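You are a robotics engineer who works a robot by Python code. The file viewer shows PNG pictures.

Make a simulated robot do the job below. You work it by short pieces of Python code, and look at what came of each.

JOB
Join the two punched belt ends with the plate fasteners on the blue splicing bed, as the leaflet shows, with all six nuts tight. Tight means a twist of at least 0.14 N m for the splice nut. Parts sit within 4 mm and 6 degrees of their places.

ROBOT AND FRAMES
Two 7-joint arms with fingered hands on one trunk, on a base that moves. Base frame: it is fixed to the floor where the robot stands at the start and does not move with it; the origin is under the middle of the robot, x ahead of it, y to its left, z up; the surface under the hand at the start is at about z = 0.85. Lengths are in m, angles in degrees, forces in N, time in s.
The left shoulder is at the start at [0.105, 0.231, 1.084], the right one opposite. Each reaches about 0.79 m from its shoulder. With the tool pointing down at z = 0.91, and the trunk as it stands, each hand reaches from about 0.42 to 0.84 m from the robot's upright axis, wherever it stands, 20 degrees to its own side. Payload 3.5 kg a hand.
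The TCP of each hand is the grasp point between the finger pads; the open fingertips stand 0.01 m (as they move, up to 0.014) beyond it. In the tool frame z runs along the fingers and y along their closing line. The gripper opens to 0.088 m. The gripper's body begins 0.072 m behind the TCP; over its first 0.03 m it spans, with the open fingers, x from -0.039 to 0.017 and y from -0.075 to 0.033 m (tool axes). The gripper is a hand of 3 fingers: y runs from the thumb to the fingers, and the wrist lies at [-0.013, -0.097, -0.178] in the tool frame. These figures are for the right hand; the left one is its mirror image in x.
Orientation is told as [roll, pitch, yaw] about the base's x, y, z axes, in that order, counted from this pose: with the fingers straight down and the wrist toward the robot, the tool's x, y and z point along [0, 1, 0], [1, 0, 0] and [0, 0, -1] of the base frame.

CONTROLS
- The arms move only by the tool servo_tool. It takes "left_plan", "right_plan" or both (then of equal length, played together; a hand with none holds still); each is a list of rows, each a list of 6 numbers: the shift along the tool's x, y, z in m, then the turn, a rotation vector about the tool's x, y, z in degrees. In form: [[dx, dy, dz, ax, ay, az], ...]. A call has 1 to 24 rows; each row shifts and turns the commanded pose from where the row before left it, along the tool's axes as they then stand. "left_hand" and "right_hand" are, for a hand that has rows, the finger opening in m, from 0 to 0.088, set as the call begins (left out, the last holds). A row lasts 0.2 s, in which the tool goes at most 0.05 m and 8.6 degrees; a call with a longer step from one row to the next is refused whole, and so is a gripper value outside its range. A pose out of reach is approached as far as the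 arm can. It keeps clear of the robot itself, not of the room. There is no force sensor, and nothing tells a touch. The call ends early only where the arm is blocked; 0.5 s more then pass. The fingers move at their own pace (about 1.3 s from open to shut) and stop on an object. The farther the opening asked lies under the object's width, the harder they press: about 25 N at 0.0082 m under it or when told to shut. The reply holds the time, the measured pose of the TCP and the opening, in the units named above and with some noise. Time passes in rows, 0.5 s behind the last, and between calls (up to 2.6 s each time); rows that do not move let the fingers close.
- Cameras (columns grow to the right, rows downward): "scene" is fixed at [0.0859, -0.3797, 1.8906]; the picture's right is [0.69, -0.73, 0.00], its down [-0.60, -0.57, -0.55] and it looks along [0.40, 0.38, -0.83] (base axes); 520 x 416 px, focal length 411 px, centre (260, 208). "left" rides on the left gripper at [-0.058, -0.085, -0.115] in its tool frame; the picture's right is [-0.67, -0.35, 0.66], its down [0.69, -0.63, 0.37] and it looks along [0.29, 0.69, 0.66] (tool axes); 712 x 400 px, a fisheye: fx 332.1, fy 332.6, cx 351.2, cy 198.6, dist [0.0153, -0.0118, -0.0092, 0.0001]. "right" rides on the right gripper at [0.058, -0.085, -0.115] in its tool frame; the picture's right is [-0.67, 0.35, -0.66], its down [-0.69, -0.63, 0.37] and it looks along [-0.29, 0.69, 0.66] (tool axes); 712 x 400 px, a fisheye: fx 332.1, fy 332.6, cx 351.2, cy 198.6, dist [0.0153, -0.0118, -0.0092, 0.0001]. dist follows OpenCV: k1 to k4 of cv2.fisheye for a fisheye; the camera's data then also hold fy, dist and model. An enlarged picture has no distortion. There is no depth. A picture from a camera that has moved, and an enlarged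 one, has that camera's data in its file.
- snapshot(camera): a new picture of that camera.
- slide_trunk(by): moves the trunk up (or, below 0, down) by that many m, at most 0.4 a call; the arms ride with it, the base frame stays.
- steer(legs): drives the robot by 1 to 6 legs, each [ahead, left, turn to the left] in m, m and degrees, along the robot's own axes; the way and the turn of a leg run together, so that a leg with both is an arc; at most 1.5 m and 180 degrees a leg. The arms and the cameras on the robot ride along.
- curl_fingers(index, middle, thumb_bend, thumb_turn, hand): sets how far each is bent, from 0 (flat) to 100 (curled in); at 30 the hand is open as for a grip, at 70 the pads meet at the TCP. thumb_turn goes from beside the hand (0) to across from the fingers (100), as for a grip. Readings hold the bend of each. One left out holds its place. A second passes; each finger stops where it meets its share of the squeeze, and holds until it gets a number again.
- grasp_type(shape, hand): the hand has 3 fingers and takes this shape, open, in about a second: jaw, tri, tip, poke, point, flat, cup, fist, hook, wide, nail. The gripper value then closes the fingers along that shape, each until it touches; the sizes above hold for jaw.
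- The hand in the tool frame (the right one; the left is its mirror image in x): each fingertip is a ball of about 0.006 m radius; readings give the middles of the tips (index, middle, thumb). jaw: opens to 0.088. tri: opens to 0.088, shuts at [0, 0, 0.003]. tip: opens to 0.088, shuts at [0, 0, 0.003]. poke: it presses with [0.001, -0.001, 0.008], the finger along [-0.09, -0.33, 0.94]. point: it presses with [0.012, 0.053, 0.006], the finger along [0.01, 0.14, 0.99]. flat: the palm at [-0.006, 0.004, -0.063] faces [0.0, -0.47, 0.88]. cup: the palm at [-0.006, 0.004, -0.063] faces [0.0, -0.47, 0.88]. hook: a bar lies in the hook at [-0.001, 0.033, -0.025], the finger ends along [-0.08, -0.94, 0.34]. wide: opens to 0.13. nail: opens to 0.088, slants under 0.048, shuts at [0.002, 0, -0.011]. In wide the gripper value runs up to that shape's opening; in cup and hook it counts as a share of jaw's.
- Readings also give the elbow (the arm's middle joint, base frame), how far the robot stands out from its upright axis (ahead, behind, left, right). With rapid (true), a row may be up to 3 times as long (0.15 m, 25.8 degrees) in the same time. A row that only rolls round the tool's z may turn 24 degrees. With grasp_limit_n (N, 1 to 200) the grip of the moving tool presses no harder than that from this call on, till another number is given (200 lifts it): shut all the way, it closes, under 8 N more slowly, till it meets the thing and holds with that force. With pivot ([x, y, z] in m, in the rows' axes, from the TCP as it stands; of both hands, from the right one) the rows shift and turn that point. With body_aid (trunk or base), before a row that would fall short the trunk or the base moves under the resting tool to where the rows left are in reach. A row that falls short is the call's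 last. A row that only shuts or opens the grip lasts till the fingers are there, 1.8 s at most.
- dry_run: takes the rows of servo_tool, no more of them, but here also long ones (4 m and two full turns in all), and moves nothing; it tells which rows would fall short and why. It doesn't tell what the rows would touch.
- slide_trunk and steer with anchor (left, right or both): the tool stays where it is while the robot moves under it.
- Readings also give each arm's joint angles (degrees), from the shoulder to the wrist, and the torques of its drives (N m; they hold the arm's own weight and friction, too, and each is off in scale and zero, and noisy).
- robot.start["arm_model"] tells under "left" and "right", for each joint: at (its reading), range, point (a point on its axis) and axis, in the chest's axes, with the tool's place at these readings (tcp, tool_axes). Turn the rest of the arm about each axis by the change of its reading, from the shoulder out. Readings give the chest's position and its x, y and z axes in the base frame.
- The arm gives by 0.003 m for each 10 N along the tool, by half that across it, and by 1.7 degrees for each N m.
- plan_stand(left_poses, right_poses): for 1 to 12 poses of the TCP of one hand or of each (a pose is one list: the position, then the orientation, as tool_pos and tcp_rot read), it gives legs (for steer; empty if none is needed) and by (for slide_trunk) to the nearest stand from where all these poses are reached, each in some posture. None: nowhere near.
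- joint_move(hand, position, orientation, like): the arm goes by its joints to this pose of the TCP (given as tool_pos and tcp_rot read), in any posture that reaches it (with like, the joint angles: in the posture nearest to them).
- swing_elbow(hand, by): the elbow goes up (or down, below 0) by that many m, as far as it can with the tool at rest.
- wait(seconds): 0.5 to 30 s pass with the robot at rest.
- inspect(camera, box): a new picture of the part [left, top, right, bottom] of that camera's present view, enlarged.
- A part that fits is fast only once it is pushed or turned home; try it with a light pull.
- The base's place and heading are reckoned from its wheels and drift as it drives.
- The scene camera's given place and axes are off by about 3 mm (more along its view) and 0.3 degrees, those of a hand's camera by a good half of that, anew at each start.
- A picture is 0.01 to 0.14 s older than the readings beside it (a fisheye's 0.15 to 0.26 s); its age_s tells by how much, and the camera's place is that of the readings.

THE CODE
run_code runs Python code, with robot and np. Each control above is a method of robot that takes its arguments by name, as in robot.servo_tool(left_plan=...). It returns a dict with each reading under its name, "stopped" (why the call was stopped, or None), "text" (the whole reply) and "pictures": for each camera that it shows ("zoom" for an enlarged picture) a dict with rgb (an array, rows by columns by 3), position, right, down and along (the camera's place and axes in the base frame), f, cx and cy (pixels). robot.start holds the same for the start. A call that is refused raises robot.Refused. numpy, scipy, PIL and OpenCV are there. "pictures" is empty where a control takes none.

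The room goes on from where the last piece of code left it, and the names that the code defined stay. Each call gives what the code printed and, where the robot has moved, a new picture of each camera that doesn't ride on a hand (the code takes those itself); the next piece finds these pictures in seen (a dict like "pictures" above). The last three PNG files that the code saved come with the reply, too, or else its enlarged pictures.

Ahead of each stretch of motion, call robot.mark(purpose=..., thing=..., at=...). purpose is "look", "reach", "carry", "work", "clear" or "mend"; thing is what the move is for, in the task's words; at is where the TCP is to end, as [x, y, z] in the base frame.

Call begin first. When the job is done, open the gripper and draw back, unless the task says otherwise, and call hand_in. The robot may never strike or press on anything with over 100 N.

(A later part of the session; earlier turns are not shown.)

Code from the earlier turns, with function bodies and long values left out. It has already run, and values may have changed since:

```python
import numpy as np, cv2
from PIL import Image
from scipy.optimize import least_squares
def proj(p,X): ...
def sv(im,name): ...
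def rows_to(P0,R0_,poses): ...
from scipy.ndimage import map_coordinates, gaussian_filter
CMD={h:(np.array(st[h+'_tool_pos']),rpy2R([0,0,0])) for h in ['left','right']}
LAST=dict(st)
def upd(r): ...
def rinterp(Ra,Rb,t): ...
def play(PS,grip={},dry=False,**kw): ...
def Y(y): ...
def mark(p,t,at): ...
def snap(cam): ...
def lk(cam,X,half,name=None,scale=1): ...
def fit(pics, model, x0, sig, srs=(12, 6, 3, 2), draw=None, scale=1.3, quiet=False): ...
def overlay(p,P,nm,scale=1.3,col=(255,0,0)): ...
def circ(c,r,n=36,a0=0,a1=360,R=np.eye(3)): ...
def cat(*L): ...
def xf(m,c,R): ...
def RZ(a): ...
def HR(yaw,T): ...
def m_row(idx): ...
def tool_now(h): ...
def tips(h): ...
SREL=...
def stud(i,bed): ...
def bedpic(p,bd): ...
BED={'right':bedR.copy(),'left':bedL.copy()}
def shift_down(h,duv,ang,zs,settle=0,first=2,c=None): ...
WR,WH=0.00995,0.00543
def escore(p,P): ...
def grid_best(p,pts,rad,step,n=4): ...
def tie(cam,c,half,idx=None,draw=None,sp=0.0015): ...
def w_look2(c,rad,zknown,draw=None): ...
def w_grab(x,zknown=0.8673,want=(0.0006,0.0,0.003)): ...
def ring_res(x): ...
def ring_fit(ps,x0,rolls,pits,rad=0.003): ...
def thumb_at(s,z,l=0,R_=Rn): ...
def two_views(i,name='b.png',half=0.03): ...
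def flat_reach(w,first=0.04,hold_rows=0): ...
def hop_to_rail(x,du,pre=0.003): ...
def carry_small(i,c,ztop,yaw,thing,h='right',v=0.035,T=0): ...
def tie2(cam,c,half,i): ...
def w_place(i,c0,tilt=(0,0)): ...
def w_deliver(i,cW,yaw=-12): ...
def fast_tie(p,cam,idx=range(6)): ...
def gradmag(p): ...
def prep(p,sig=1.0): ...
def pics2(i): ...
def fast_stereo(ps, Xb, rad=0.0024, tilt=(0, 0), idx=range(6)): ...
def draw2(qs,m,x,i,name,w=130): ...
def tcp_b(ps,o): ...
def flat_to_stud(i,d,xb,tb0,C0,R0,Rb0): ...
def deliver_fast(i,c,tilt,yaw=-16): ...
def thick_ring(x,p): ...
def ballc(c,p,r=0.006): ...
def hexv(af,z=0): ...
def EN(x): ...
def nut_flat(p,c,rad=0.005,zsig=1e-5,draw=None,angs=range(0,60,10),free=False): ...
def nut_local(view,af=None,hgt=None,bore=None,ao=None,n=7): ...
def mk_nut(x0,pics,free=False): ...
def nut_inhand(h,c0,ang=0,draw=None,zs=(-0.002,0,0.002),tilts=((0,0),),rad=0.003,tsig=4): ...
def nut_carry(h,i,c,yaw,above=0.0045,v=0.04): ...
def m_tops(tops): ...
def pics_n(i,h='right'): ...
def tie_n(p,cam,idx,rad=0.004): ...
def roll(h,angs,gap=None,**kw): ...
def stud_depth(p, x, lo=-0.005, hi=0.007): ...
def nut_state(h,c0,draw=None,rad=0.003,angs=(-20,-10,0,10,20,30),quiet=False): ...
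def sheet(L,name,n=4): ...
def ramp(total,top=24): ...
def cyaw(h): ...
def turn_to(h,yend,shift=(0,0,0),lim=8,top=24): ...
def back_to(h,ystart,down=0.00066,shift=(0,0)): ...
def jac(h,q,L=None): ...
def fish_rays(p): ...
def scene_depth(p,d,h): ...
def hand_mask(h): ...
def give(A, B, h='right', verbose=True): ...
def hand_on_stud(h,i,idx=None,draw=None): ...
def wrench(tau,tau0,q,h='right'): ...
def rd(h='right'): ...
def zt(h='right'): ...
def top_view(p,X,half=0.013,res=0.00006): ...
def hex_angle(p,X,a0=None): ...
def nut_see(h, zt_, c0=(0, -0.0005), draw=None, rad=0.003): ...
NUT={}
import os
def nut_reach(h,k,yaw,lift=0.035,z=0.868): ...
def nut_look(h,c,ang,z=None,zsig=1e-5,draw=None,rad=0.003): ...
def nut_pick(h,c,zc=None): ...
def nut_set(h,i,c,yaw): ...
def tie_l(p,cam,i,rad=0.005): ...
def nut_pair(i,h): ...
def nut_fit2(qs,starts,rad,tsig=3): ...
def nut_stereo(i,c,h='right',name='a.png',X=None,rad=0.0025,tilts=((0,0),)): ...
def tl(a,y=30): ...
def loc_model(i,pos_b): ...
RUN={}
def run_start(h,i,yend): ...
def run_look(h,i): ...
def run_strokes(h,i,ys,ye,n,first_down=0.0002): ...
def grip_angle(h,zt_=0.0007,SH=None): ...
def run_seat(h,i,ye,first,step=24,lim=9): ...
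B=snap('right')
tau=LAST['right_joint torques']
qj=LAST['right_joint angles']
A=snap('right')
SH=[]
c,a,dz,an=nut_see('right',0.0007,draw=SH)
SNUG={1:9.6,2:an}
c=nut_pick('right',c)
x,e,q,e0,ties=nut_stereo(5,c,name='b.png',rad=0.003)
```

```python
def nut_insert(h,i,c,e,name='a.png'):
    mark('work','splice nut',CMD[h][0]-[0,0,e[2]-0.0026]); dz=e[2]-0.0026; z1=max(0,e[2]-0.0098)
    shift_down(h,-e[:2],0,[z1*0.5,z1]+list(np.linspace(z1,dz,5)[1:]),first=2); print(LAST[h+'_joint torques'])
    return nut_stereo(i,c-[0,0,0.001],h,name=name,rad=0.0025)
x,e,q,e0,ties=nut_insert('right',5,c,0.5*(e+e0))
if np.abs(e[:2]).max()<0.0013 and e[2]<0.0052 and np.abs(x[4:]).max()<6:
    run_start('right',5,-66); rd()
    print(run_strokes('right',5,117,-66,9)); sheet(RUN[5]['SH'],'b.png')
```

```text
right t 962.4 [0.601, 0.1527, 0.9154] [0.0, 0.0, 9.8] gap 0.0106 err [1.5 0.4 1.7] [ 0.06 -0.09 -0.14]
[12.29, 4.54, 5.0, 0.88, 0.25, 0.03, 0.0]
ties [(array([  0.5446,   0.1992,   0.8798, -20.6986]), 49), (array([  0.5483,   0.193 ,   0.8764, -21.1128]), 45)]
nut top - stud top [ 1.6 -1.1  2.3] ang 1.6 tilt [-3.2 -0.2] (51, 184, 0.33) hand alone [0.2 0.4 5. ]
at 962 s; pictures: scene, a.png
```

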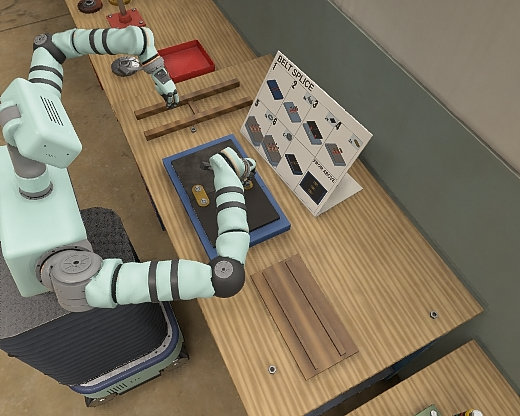

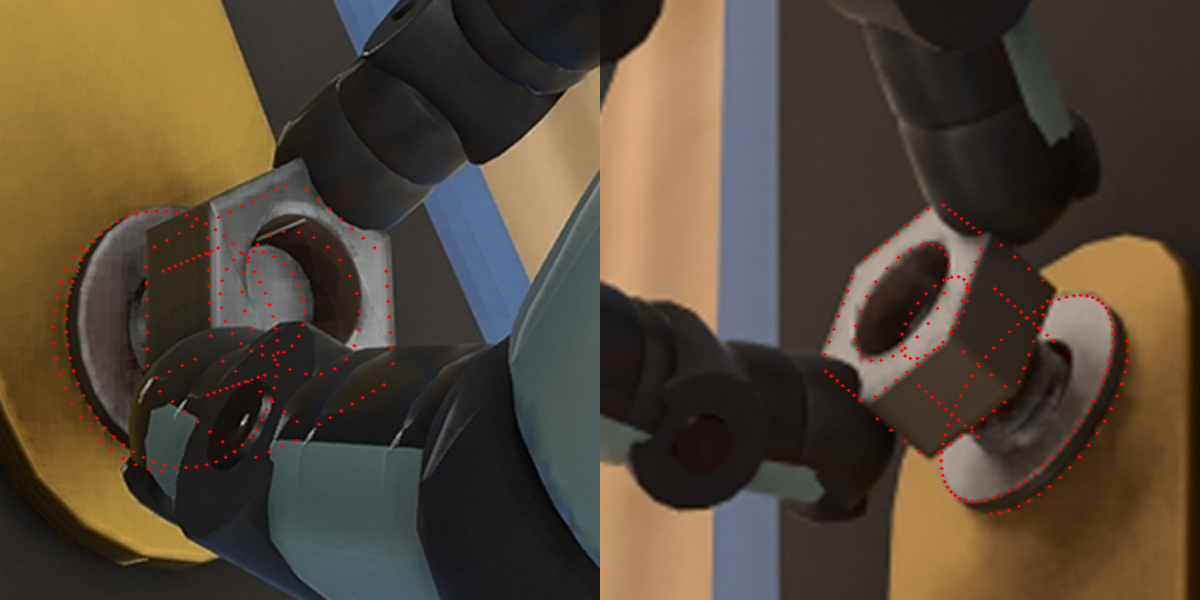

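```python
run_start('right',5,-66); rd()
res=run_strokes('right',5,117,-66,9); print(res); sheet(RUN[5]['SH'],'a.png')
```

```text
t 964.0 [-0.1, -0.2, -66.0] [13.55, 3.45, 4.48, -0.41, 0.46, -0.04, -0.06] gap 0.0116 [[-0.1, 13.4, 3.7], [-0.3, -12.0, 1.7]]
t 968.1 yaw 117.1 nut in tool [ 0.1 -2.2  0.7] flats at 57.9 (rel 0.7, q 10.1) stud over nut -3.5 (58) (26, 92, 0.31)
   turned 72, lag 0.7, start depth -3.80, to go 1380
t 975.1 yaw 117.0 nut in tool [-1.4 -1.9  0.7] flats at 52.9 (rel -4.1, q 10.0) stud over nut -2.8 (71) (20, 92, 0.38)
   turned 257, lag -4.1, start depth -3.84, to go 1204
t 982.2 yaw 117.0 nut in tool [-1.  -1.7  0.7] flats at 53.4 (rel -3.5, q 9.4) stud over nut -2.0 (89) (24, 92, 0.18)
   turned 437, lag -3.5, start depth -3.82, to go 1020
t 989.2 yaw 117.2 nut in tool [-1.  -1.8  0.7] flats at 51.5 (rel -5.7, q 9.5) stud over nut -1.3 (99) (23, 92, 0.28)
   turned 619, lag -5.7, start depth -3.85, to go 844
t 996.0 yaw 117.1 nut in tool [-0.9 -1.4  0.7] flats at 53.2 (rel -3.9, q 10.0) stud over nut -0.5 (98) (30, 92, 0.25)
   turned 797, lag -3.9, start depth -3.82, to go 660
t 1003.1 yaw 117.0 nut in tool [-0.3 -1.8  0.7] flats at 53.7 (rel -3.3, q 10.3) stud over nut 0.2 (85) (24, 92, 0.36)
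   turned 976, lag -3.3, start depth -3.84, to go 486
t 1009.9 yaw 117.2 nut in tool [-0.6 -2.4  0.7] flats at 53.4 (rel -3.8, q 9.9) stud over nut 0.9 (86) (31, 92, 0.28)
   turned 1157, lag -3.8, start depth -3.87, to go 312
t 1016.9 yaw 117.4 nut in tool [-0.3 -2.1  0.7] flats at 54.6 (rel -2.8, q 9.8) stud over nut 1.5 (54) (18, 92, 0.52)
   turned 1336, lag -2.8, start depth -3.87, to go 133
near
at 1017 s; pictures: scene, a.png
```

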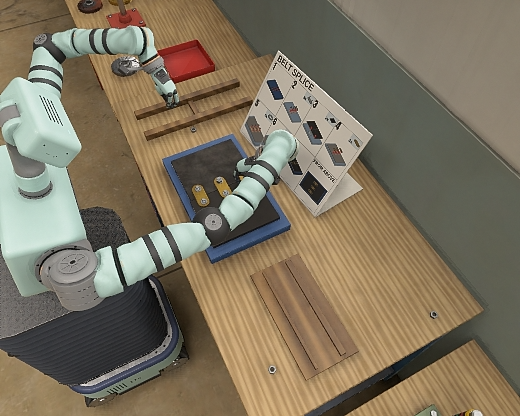

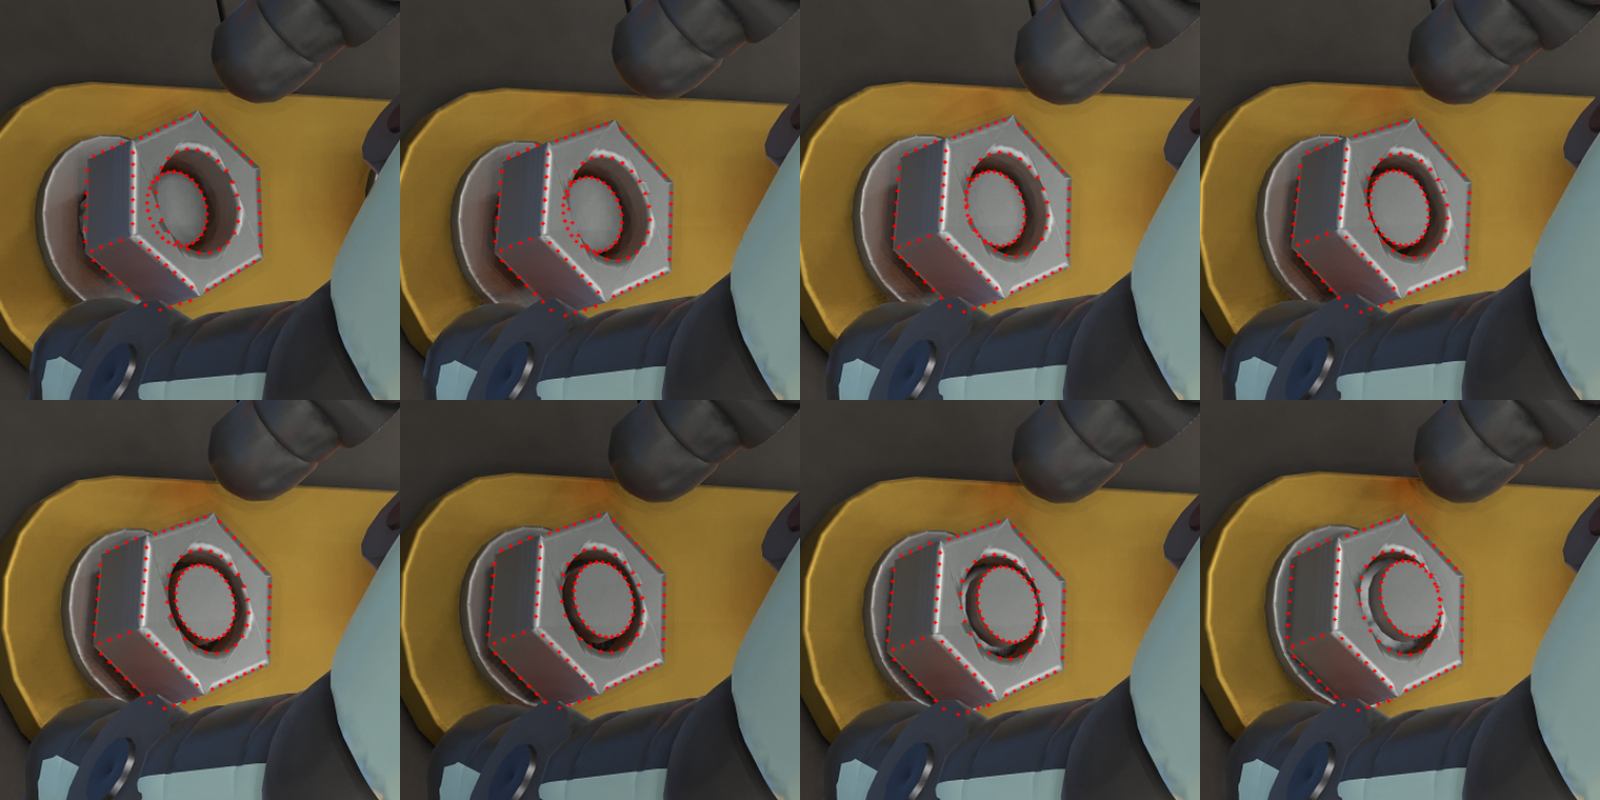

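```python
def run_seat(h,i,ye,first,step=15,lim=10,stop=17):
    S=RUN[i]; SH=[]; y0=cyaw(h); a0=S['a']
    turn_to(h,y0-first,lim=lim,top=20); a=grip_angle(h,S['ztop'],SH)
    while a<stop and cyaw(h)-step>=ye-8:
        roll(h,[step*0.5,step*0.5]); a=grip_angle(h,S['ztop'],SH)
    S['ang']+=y0+a0-(cyaw(h)+a); S['last']=cyaw(h)+a; S['down']=0.0005; print('turned in all',round(S['ang']),'seated' if a>=stop else 'not yet'); sheet(SH,'b.png'); return a>=stop
def let_go(h,i):
    B=snap(h); tau=LAST[h+'_joint torques']; qj=LAST[h+'_joint angles']; rd(h)
    mark('clear','splice nut',CMD[h][0]+[0,0,0.035]); roll(h,[0,0],gap=0.028); rd(h); A=snap(h)
    y=give(A,B,h); w=wrench(tau,LAST[h+'_joint torques'],qj,h)
    SH=[]; c,a,dz,an=nut_see(h,0.0007,draw=SH); sheet(SH,'a.png'); SNUG[i]=an
if run_seat('right',5,-66,115): let_go('right',5)
```

```text
yaw 2.1 flats 27.2 rel 25.1 (q 6.6) [[2.1, 6.7, 3.0], [1.3, -5.4, -0.8]]
turned in all 1423 seated
  t 1020.0 [0.0, -0.7, 2.1] [6.43, 3.32, -0.35, 0.75, 1.24, -0.86, -0.16] gap 0.0075 [[2.1, 6.7, 3.0], [1.3, -5.4, -0.8]]
  t 1022.0 [-0.2, -0.1, 2.1] [13.43, 3.93, 6.11, 0.08, -0.18, 0.1, 0.0] gap 0.0295 [[-0.3, 19.5, 2.5], [-0.3, -20.5, 2.7]]
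give: shift mm [ 0.02  2.02 -7.16] turn deg [-0.76  -0.02  -0.376] -> twist 0.22 N m (sd 0.003 deg)
from the joints: force [-1.4 -6.6 12.8] moment [-0.05 -0.12  0.14]
t 1022.0 yaw 2.1 nut in tool [ 0.  -0.2  0.7] flats at 9.7 (rel 7.7, q 8.4) stud over nut 2.0 (58) (30, 92, 0.49)
at 1022 s; pictures: scene, b.png, a.png
```

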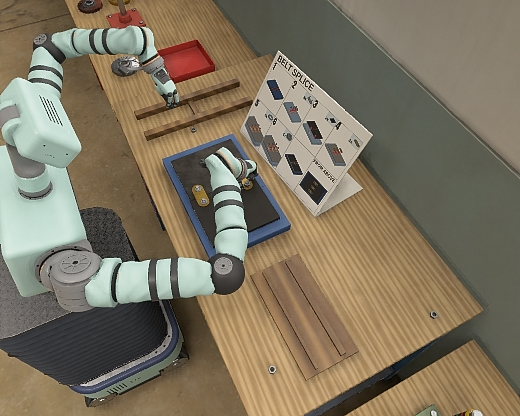

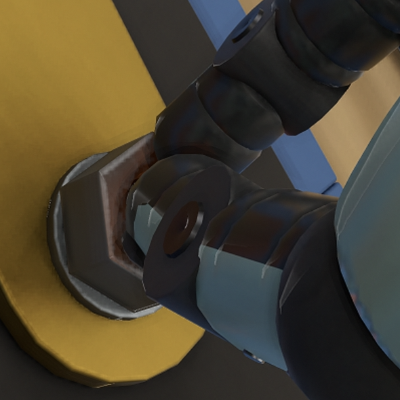

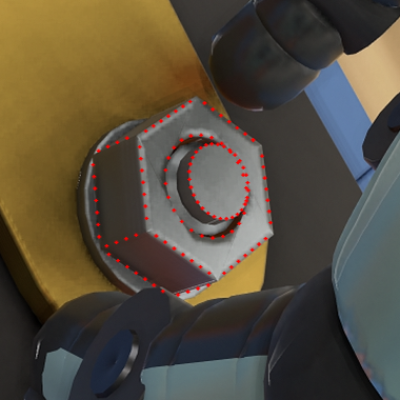

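```python
def fish_tie(h,idx=range(6),draw=None):
    # tie on the whole bed from several small enlargements, one per stud
    P,R=tool_now(h); base=snap(h); ps=[]; ms={}
    for k in idx:
        X=stud(k,BED[h]); uv=proj(base,X); t=R.T@(X-P)
        if 25<uv[0]<687 and 25<uv[1]<375 and (hand_mask(h)[int(uv[1]),int(uv[0])] or np.linalg.norm(t[:2])<0.008):
            p=lk(h,X,0.02); ps.append(p); ms[id(p)]=cat(circ(SREL[k],0.0039,24),circ(SREL[k]-[0,0,0.0111],WR,24))
    m=lambda x,p: xf(ms[id(p)],x[:3],RZ(x[3])); bed=BED[h].copy(); bed[3]=-20.2
    g=np.arange(-0.004,0.0041,0.0004); D=np.array([[a,b,z] for a in g for b in g for z in (-0.001,0,0.001)]); s=sum(escore(p,m(bed,p)[0][None,:24]+D[:,None]) for p in ps)
    x,q=fit(ps,m,bed+np.r_[D[np.argmax(s)],0],[.003,.003,.003,0.4],srs=(14,8,5),quiet=True)
    if draw:
        L=[]
        for p in ps: overlay(p,m(x,p)[0],'/tmp/_t.png',0.5); L.append(cv2.resize(np.array(Image.open('/tmp/_t.png').convert('RGB')),(300,300)))
        os.remove('/tmp/_t.png'); sv(np.hstack(L),draw)
    return x,q,P,R
x,q,P,R=fish_tie('right',draw='b.png'); print(x,q,'stud top in tool',(R.T@(stud(5,x)-P)*1000).round(1),'cmd',CMD['right'][0],P)
two_views(5,'a.png',0.022)
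```

```text
[  0.5474   0.1985   0.8807 -20.1109] (33, 192, 1.49) stud top in tool [-0.3  0.2 -0.4] cmd [0.6014 0.1507 0.9077] [0.6035 0.1519 0.9083]
at 1022 s; pictures: b.png, a.png
```

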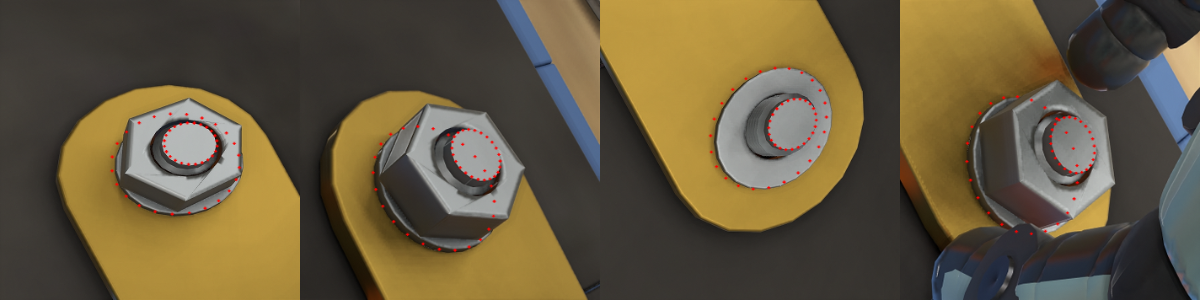

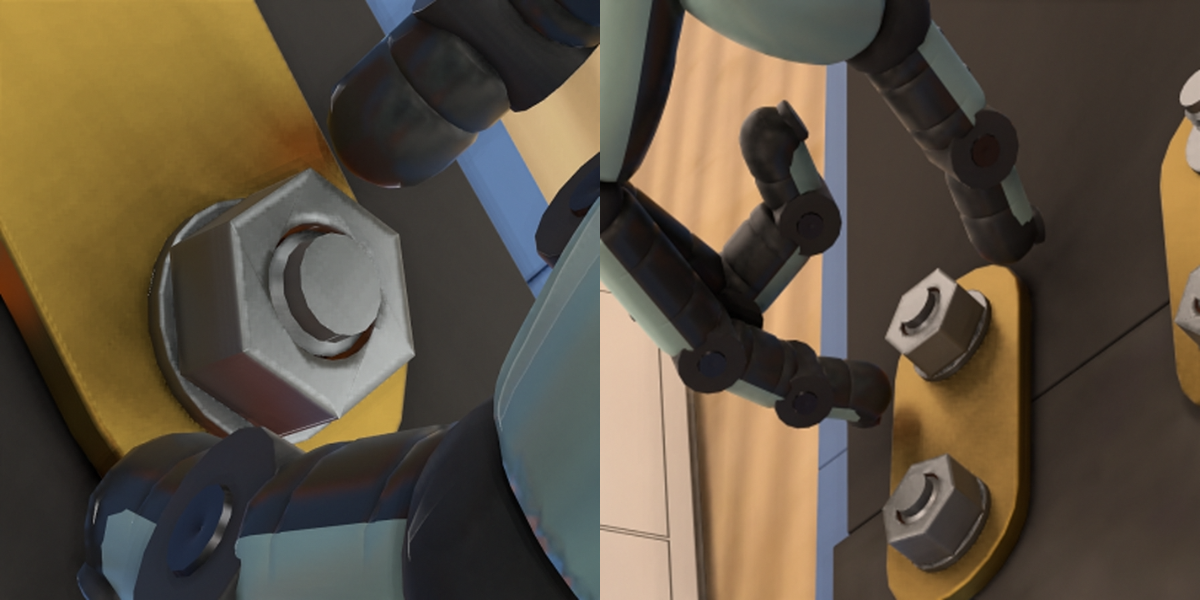

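```python
mark('work','splice nut',CMD['right'][0]-[0,0,0.0016])
roll('right',[[0,0,0.0008,0,0,-4],[0,0,0.0008,0,0,-4]]); RUN[5].update(a=-0.3,ang=1441,ztop=0.0)
if run_seat('right',5,-66,20): let_go('right',5)
```

```text
yaw -10.0 flats 9.1 rel 19.2 (q 8.9) [[-0.1, 16.2, 2.7], [-3.0, -14.9, 1.8]]
turned in all 1442 seated
  t 1024.4 [-0.4, -0.3, -10.0] [14.85, 2.82, 6.18, 0.37, -0.16, 0.38, 0.17] gap 0.0203 [[-0.1, 16.2, 2.7], [-3.0, -14.9, 1.8]]
  t 1025.4 [-0.4, -0.3, -9.9] [13.58, 4.73, 5.87, 0.02, -0.26, -0.01, 0.01] gap 0.03 [[0.2, 19.8, 3.0], [-0.4, -21.3, 1.2]]
give: shift mm [-1.88 -0.16  0.45] turn deg [ 0.107  0.176 -0.604] -> twist 0.36 N m (sd 0.003 deg)
from the joints: force [ 3.7  0.8 -0.5] moment [ 0.03 -0.2   0.2 ]
t 1025.4 yaw -9.9 nut in tool [-0.9 -0.4  0.7] flats at 9.9 (rel 19.8, q 9.0) stud over nut 2.2 (70) (30, 103, 0.28)
at 1025 s; pictures: scene, b.png, a.png
```

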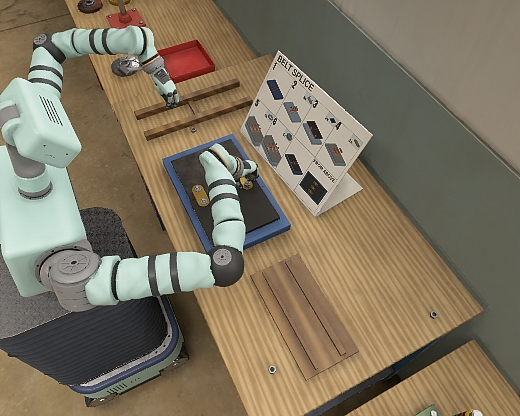

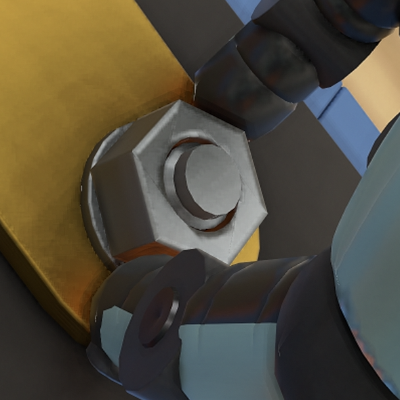

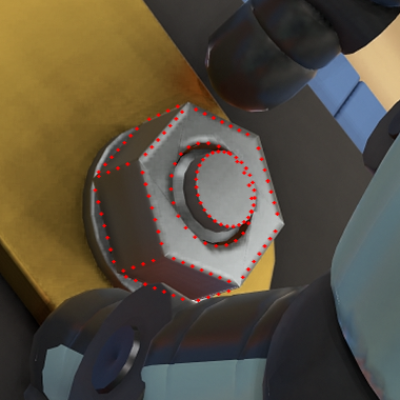

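```python
def fish_tie(h,idx=range(6),draw=None):
    P,R=tool_now(h); base=snap(h); ps=[]; ms={}
    for k in idx:
        X=stud(k,BED[h]); uv=proj(base,X); t=R.T@(X-P)
        if 25<uv[0]<687 and 25<uv[1]<375 and (hand_mask(h)[int(uv[1]),int(uv[0])] or np.linalg.norm(t[:2])<0.008):
            p=lk(h,X,0.035); ps.append(p); ms[id(p)]=circ(SREL[k],0.0039,24)
    m=lambda x,p: xf(ms[id(p)],x[:3],RZ(x[3])); bed=BED[h].copy(); bed[3]=-20.2
    cs=[]
    for p in ps:
        best=None
        for d in grid_best(p,m(bed,p)[0],0.005,0.0003,n=4):
            x,q=fit([p],m,bed+np.r_[d,0],[.003,.003,1e-6,1e-3],srs=(5,3),quiet=True)
            im=prep(p).mean(2); c0=m(x,p)[0].mean(0); a=proj(p,c0+(m(x,p)[0]-c0)*0.85); b=proj(p,c0+(m(x,p)[0]-c0)*1.12); f=lambda uv: map_coordinates(im,[uv[:,1],uv[:,0]],order=1,mode='nearest')
            sc=q[0]+0.1*np.median(f(a)-f(b))-0.2*f(a).std()
            if best is None or sc>best[0]: best=(sc,proj(p,c0),c0)
        cs.append(best)
    res=lambda x: np.concatenate([(proj(p,m(x,p)[0].mean(0))-c[1]) for p,c in zip(ps,cs)]+[[(x[3]+20.2)*3]])
    s=least_squares(res,bed,x_scale=[.001,.001,.001,.3],loss='soft_l1',f_scale=2); x=s.x
    if draw:
        L=[]
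        for p in ps: overlay(p,m(x,p)[0],'/tmp/_t.png',1); im=np.array(Image.open('/tmp/_t.png').convert('RGB')); a,b=im.shape[:2]; L.append(cv2.resize(im[a//4:3*a//4,b//4:3*b//4],(300,300)))
        os.remove('/tmp/_t.png'); sv(np.hstack(L),draw)
    return x,s.fun.round(1),P,R
x,q,P,R=fish_tie('right',draw='b.png'); print(x,q,'stud top in tool',(R.T@(stud(5,x)-P)*1000).round(1),'cmd',CMD['right'][0],P)
p=lk('left',stud(5,BED['left'])-[0,0,0.005],0.032); sv(cv2.resize(p['rgb'],(1000,1000),interpolation=cv2.INTER_CUBIC),'a.png')
```

```text
[  0.5452   0.1987   0.8801 -20.0032] [ 0.9  0.2 -0.1 -1.6 -0.4  1.3  0.6] stud top in tool [-0.6 -1.2 -2.3] cmd [0.6014 0.1507 0.9061] [0.6028 0.1523 0.9058]
at 1025 s; pictures: b.png, a.png
```

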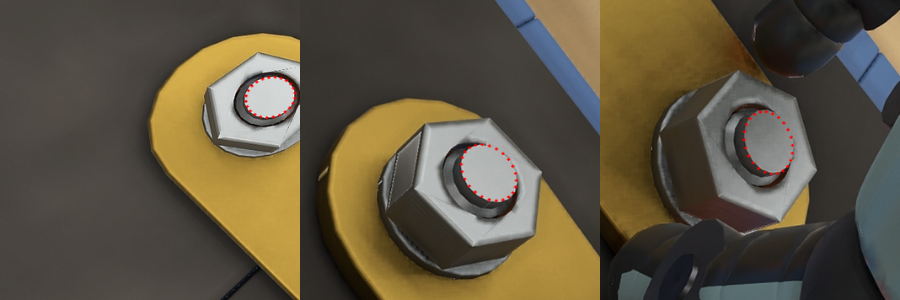

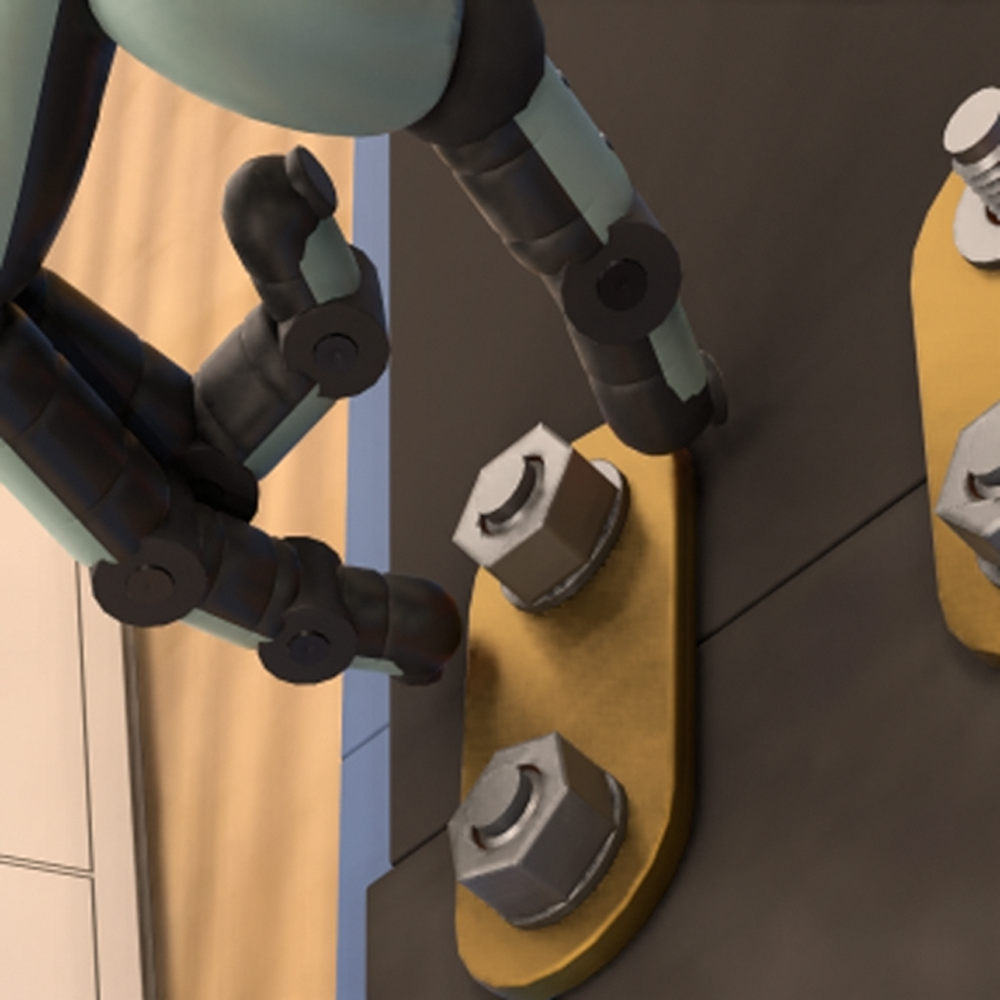

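```python
PC=np.array([0,-0.0005,0.003])
def pinch_pose(C,yaw,T,pc=PC): R=HR(yaw,T); return (C-R@pc,R)
def pinch_centre(h,pc=PC): return CMD[h][0]+CMD[h][1]@pc
def twist(h,dy,T=-4.5,pc=PC,top=8.0,**kw):
    C=pinch_centre(h,pc); y0=cyaw2(h); n=int(np.ceil(abs(dy)/top)); g=kw.pop('gap',None); lead=kw.pop('lead',0)
    play({h:[CMD[h]]*lead+[pinch_pose(C,y0-dy*(k+1)/n,T,pc) for k in range(n)]},{} if g is None else {h:g},**kw)
def cyaw2(h): R=CMD[h][1]; return (np.degrees(np.arctan2(R[1,0],R[0,0]))-90+180)%360-180
print(np.round(HR(0,-4.5),3))
C=pinch_centre('right')+CMD['right'][1]@np.array([-0.0006,-0.0003,-0.0004]); y0=cyaw2('right'); mark('work','splice nut',C)
play({'right':[pinch_pose(C+[0,0,z_],y0+(9.5-y0)*a,-4.5*min(1,a*1.5)) for a,z_ in ((0.33,0.0005),(0.66,0.0003),(1,0))]})
twist('right',20,gap=0.0,lead=2,grasp_limit_n=10); SH=[]; a=grip_angle('right',0.0,SH); rd()
for k in range(4):
    if a>=17 or not 0.009<LAST['right_finger_gap']<0.017: break
    twist('right',14); a=grip_angle('right',0.0,SH); rd()
sheet(SH,'b.png')
```

```text
[[-0.     0.997  0.078]
 [ 1.     0.     0.   ]
 [ 0.     0.078 -0.997]]
   yaw -10.6 flats 59.8 rel 10.4 (q 7.4) [[1.5, 9.4, 2.9], [-1.1, -10.2, 1.8]]
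  t 1030.3 [0.0, -4.5, -10.5] [12.76, 4.79, 5.35, 0.2, -0.09, -0.15, -0.01] gap 0.0096 [[1.5, 9.4, 2.9], [-1.1, -10.2, 1.8]]
   yaw -24.4 flats 11.3 rel 35.6 (q 7.3) [[0.0, 10.6, 3.6], [-1.0, -10.1, 1.1]]
  t 1031.2 [-0.2, -4.5, -24.3] [10.82, 5.11, 3.11, -0.11, 0.4, -0.46, -0.11] gap 0.0077 [[0.0, 10.6, 3.6], [-1.0, -10.1, 1.1]]
at 1031 s; pictures: scene, b.png
```

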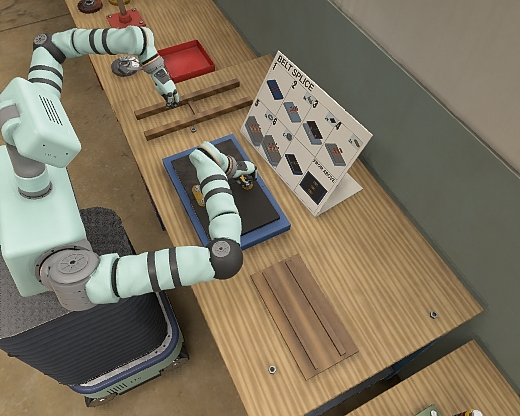

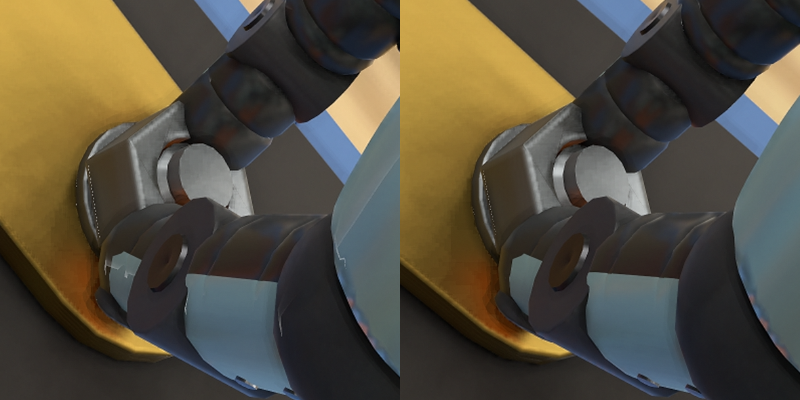

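```python
pa=lk('left',stud(5,BED['left'])-[0,0,0.003],0.028); B=snap('right')
roll('right',[0,0],gap=0.024); rd(); A=snap('right'); y=give(A,B)
pb=lk('left',stud(5,BED['left'])-[0,0,0.003],0.028)
x,q,P,R=fish_tie('right'); print(x,q,'stud top in tool',(R.T@(stud(5,x)-P)*1000).round(1),'cmd',CMD['right'][0],P)
tb=(tips('right')-x[:3])@RZ(x[3]); print('tips rel. stud top',((tb-SREL[5])*1000).round(1))
pw=lk('left',BED['left'][:3]+[0,0,0.02],0.11); t=tie_n(pw,'left',range(6)); print(t)
xs,q_=fit([pb],m_row([5,2]),t[0],[.002,.002,1e-6,1e-3],srs=(12,6,3),quiet=True); print(xs,q_); qb=bedpic(pb,xs)
overlay(qb,np.vstack([ballc(tb[0],qb)[0],ballc(tb[2],qb)[0],circ(SREL[5],0.0039,24)[0],circ(SREL[5]-[0,0,0.0102],WR,40)[0],circ(SREL[5]-[0,0,0.012],0.015,50)[0]]),'a.png',1.3); sv(pa['rgb'],'b.png')
SH=[]; c,a,dz,an=nut_see('right',0.0003,draw=SH); sheet(SH,'c.png')
```

```text
t 1032.3 [-0.2, -4.4, -24.3] [13.99, 4.21, 5.84, 0.14, -0.39, -0.11, 0.03] gap 0.0252 [[-0.1, 17.9, 2.7], [0.3, -18.8, 1.6]]
give: shift mm [ 1.22  0.35 -1.14] turn deg [-0.054  0.171 -0.213] -> twist 0.13 N m (sd 0.002 deg)
[  0.5457   0.1985   0.8807 -20.1939] [ 0.8 -0.2 -0.5 -0.5  0.2  0.6  0. ] stud top in tool [ 2.4  0.  -1.5] cmd [0.6008 0.1501 0.9066] [0.601  0.1493 0.9072]
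tips rel. stud top [[ 17.9  -3.8  -2.8]
 [ -6.3  -9.2  38.3]
 [-18.6  -0.8  -4.6]]
(array([  0.5461,   0.2005,   0.8808, -20.556 ]), (64, 144, 0.34))
[  0.5453   0.2004   0.8808 -20.556 ] (17, 48, 0.55)
t 1032.3 yaw -24.3 nut in tool [ 2.6 -0.2  0.3] flats at 42.7 (rel 7.0, q 9.1) stud over nut 2.0 (39) (28, 92, 0.27)
at 1032 s; pictures: scene, a.png, b.png, c.png
```

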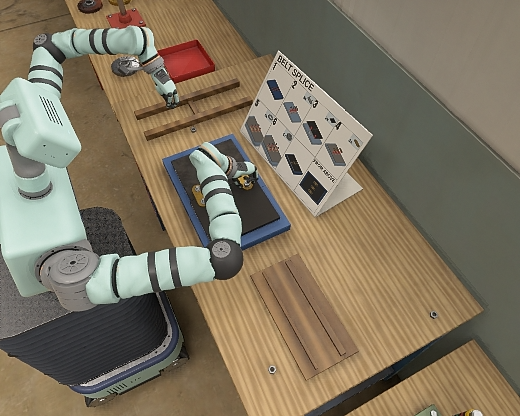

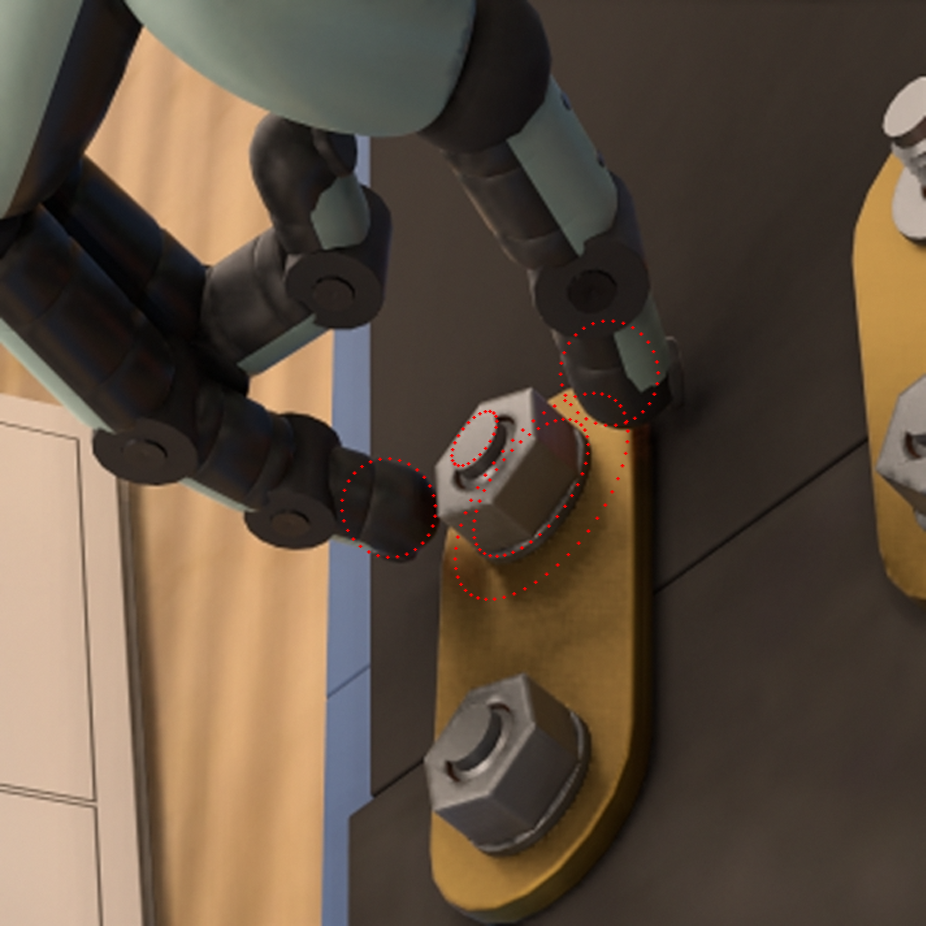

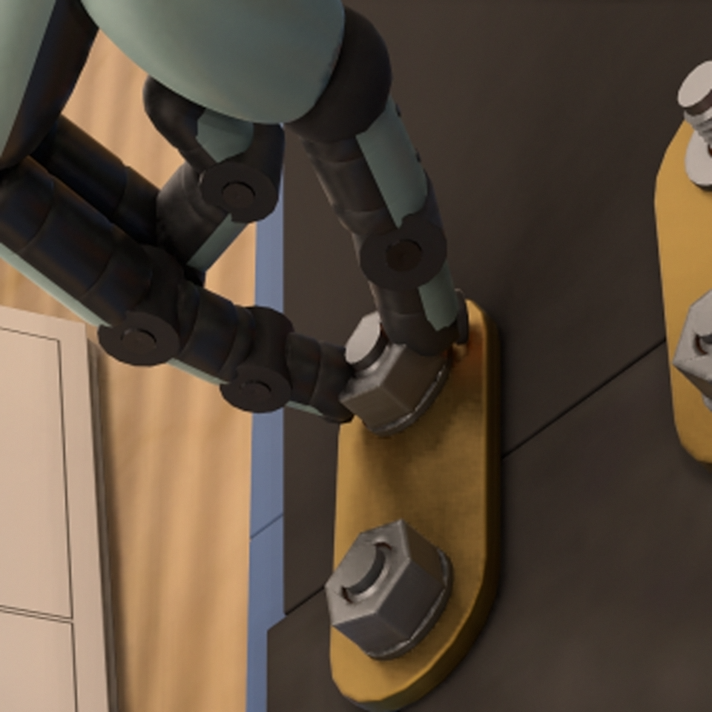

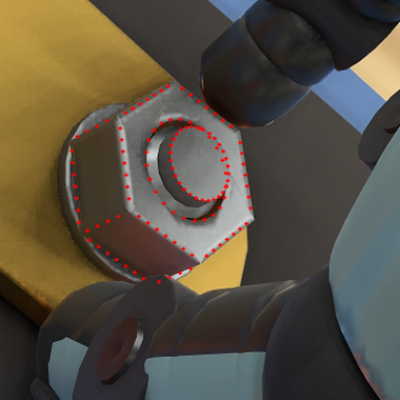

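```python
fc=np.array([[0,10.6,3.6],[-1.0,-10.1,1.1]])*1e-3+y[:3]*1e-3; tc=(P+fc@R.T-x[:3])@RZ(x[3]); print('shut tips rel. stud top',((tc-SREL[5])*1000).round(1))
xs2,q_=fit([pa],m_row([5,2]),xs,[.002,.002,1e-6,1e-3],srs=(12,6,3),quiet=True); qa_=bedpic(pa,xs2); print(xs2,q_)
xn=np.r_[SREL[5]-[0,0,0.0021],42.7+20.2,0,0]
overlay(qa_,np.vstack([ballc(tc[0],qa_)[0],ballc(tc[1],qa_)[0],circ(SREL[5],0.0039,24)[0],mk_nut(xn,[qa_])(xn,qa_)[0]]),'/tmp/_t.png',3); im=np.array(Image.open('/tmp/_t.png').convert('RGB')); os.remove('/tmp/_t.png'); sv(im[650:1500,700:1600],'a.png')
im=cv2.resize(pa['rgb'],None,fx=3,fy=3,interpolation=cv2.INTER_CUBIC)[650:1500,700:1600]; sv(np.clip(255*(im/255.)**0.6,0,255).astype(np.uint8),'b.png')
```

```text
shut tips rel. stud top [[11.1 -2.  -3.1]
 [-9.8 -1.5 -2.2]]
[  0.5454   0.2001   0.8808 -20.556 ] (10, 48, 0.61)
at 1032 s; pictures: a.png, b.png
```

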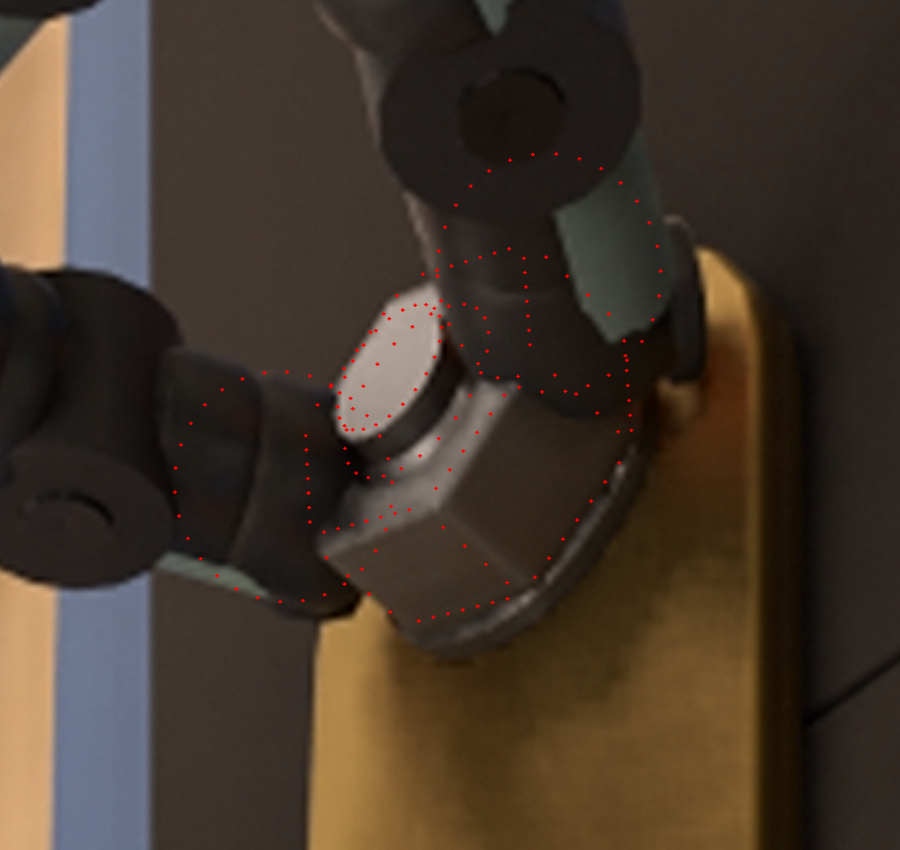

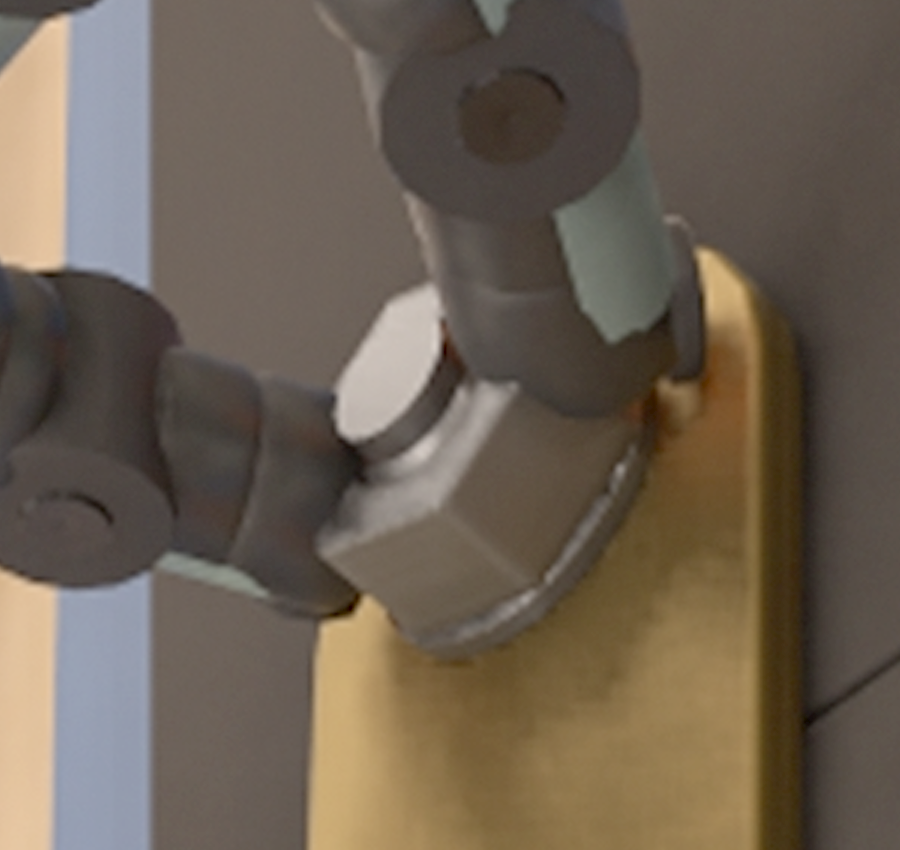

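```python
P0,R0=CMD['right']; mark('reach','splice nut',P0)
play({'right':[(P0+[0,0,z_],rinterp(R0,HR(cyaw2('right'),0),a)) for z_,a in ((0.006,0.3),(0.016,0.7),(0.024,1))]})
r=upd(robot.curl_fingers(index=52,middle=57,thumb_bend=57,thumb_turn=94,hand='right')); print(r['text'])
P,R=tool_now('right'); sv(lk('right',P+R@np.array([0,0,0.008]),0.045)['rgb'],'a.png'); sv(lk('left',P+R@np.array([0,0,0.008]),0.045)['rgb'],'b.png')
```

```text
clock: 1034.6
left_tool_pos: [0.5998, 0.4788, 1.0016]
left_tcp_rot: [-0.5, 0.6, -85.6]
left_finger_gap: 0.0001
left_shape: jaw
left_bend: [74.0, 73.0, 75.0, 100.0]
left_fingertips: [[-0.0039, -0.008, -0.0017], [0.0086, -0.0032, 0.0002], [0.0025, 0.0095, -0.0027]]
left_joint angles: [71.3, 95.2, -40.5, 111.9, 143.9, -78.8, -6.2]
left_joint torques: [9.97, 5.66, 8.97, -2.07, 0.04, 0.34, 0.06]
left_elbow: [0.4334, 0.8033, 1.1291]
right_tool_pos: [0.6001, 0.1503, 0.9297]
right_tcp_rot: [0.0, 0.0, -24.3]
right_finger_gap: 0.0344
right_shape: fingers
right_bend: [52.0, 84.0, 55.0, 96.0]
right_fingertips: [[0.0048, 0.0261, 0.0029], [-0.0076, 0.0007, -0.0276], [0.0061, -0.0225, 0.0032]]
right_joint angles: [99.0, 42.2, -69.5, 98.7, 89.3, -105.3, 114.7]
right_joint torques: [13.99, 4.3, 5.81, -0.03, -0.32, -0.14, 0.04]
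right_elbow: [0.3223, -0.0425, 1.0928]
trunk travel left (down, up): [-0.154, 0.3]
robot x, y, heading: [0.0652, 0.3875, -20.6]
stands out: [0.632, 0.255, 0.586, 0.371]
chest position: [0.1063, 0.374, 1.0725]
chest axes: [[0.9094, -0.3402, -0.2392], [0.3501, 0.9367, -0.0011], [0.2245, -0.0827, 0.971]]
at 1035 s; pictures: scene, a.png, b.png
```

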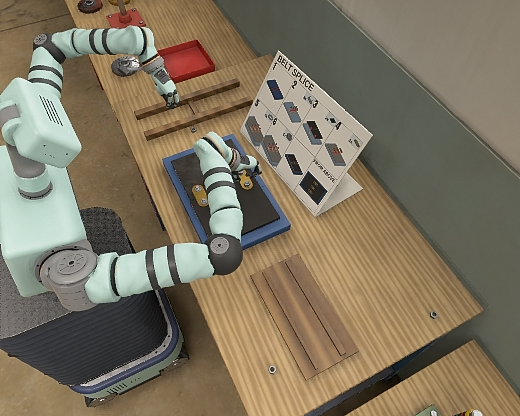

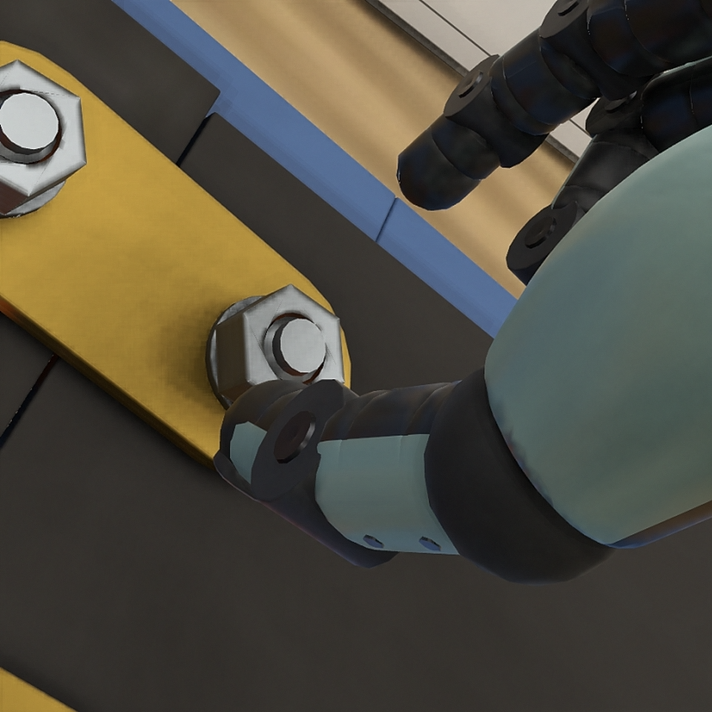

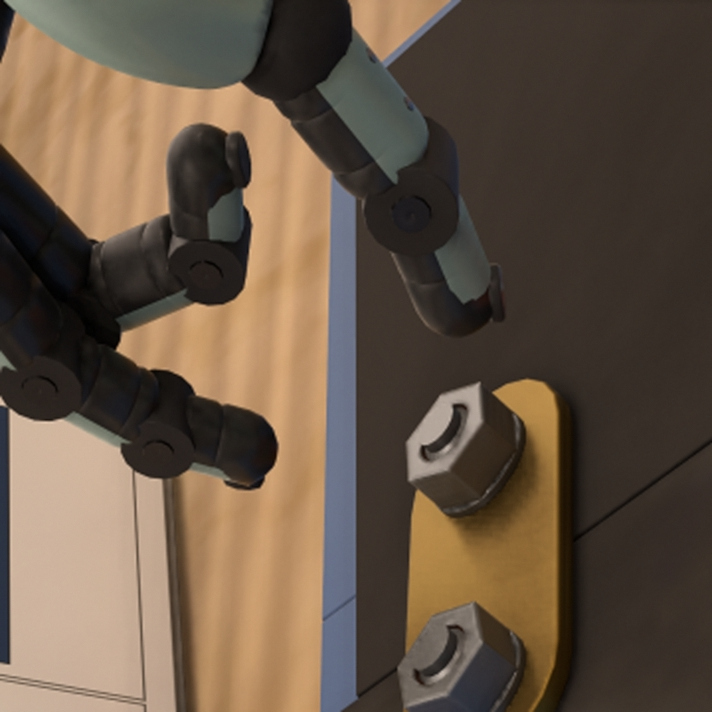

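```python
r=upd(robot.wait(seconds=0.5)); print(LAST['right_bend'],LAST['right_fingertips'])
P,R=tool_now('right'); sv(lk('right',P+R@np.array([0,0,0.008]),0.045)['rgb'],'a.png'); sv(lk('left',P+R@np.array([0,0,0.008]),0.045)['rgb'],'b.png')
```

```text
[52.0, 79.0, 55.0, 96.0] [[0.0048, 0.0261, 0.0029], [-0.0078, 0.0054, -0.0207], [0.0061, -0.0225, 0.0032]]
at 1035 s; pictures: scene, a.png, b.png
```

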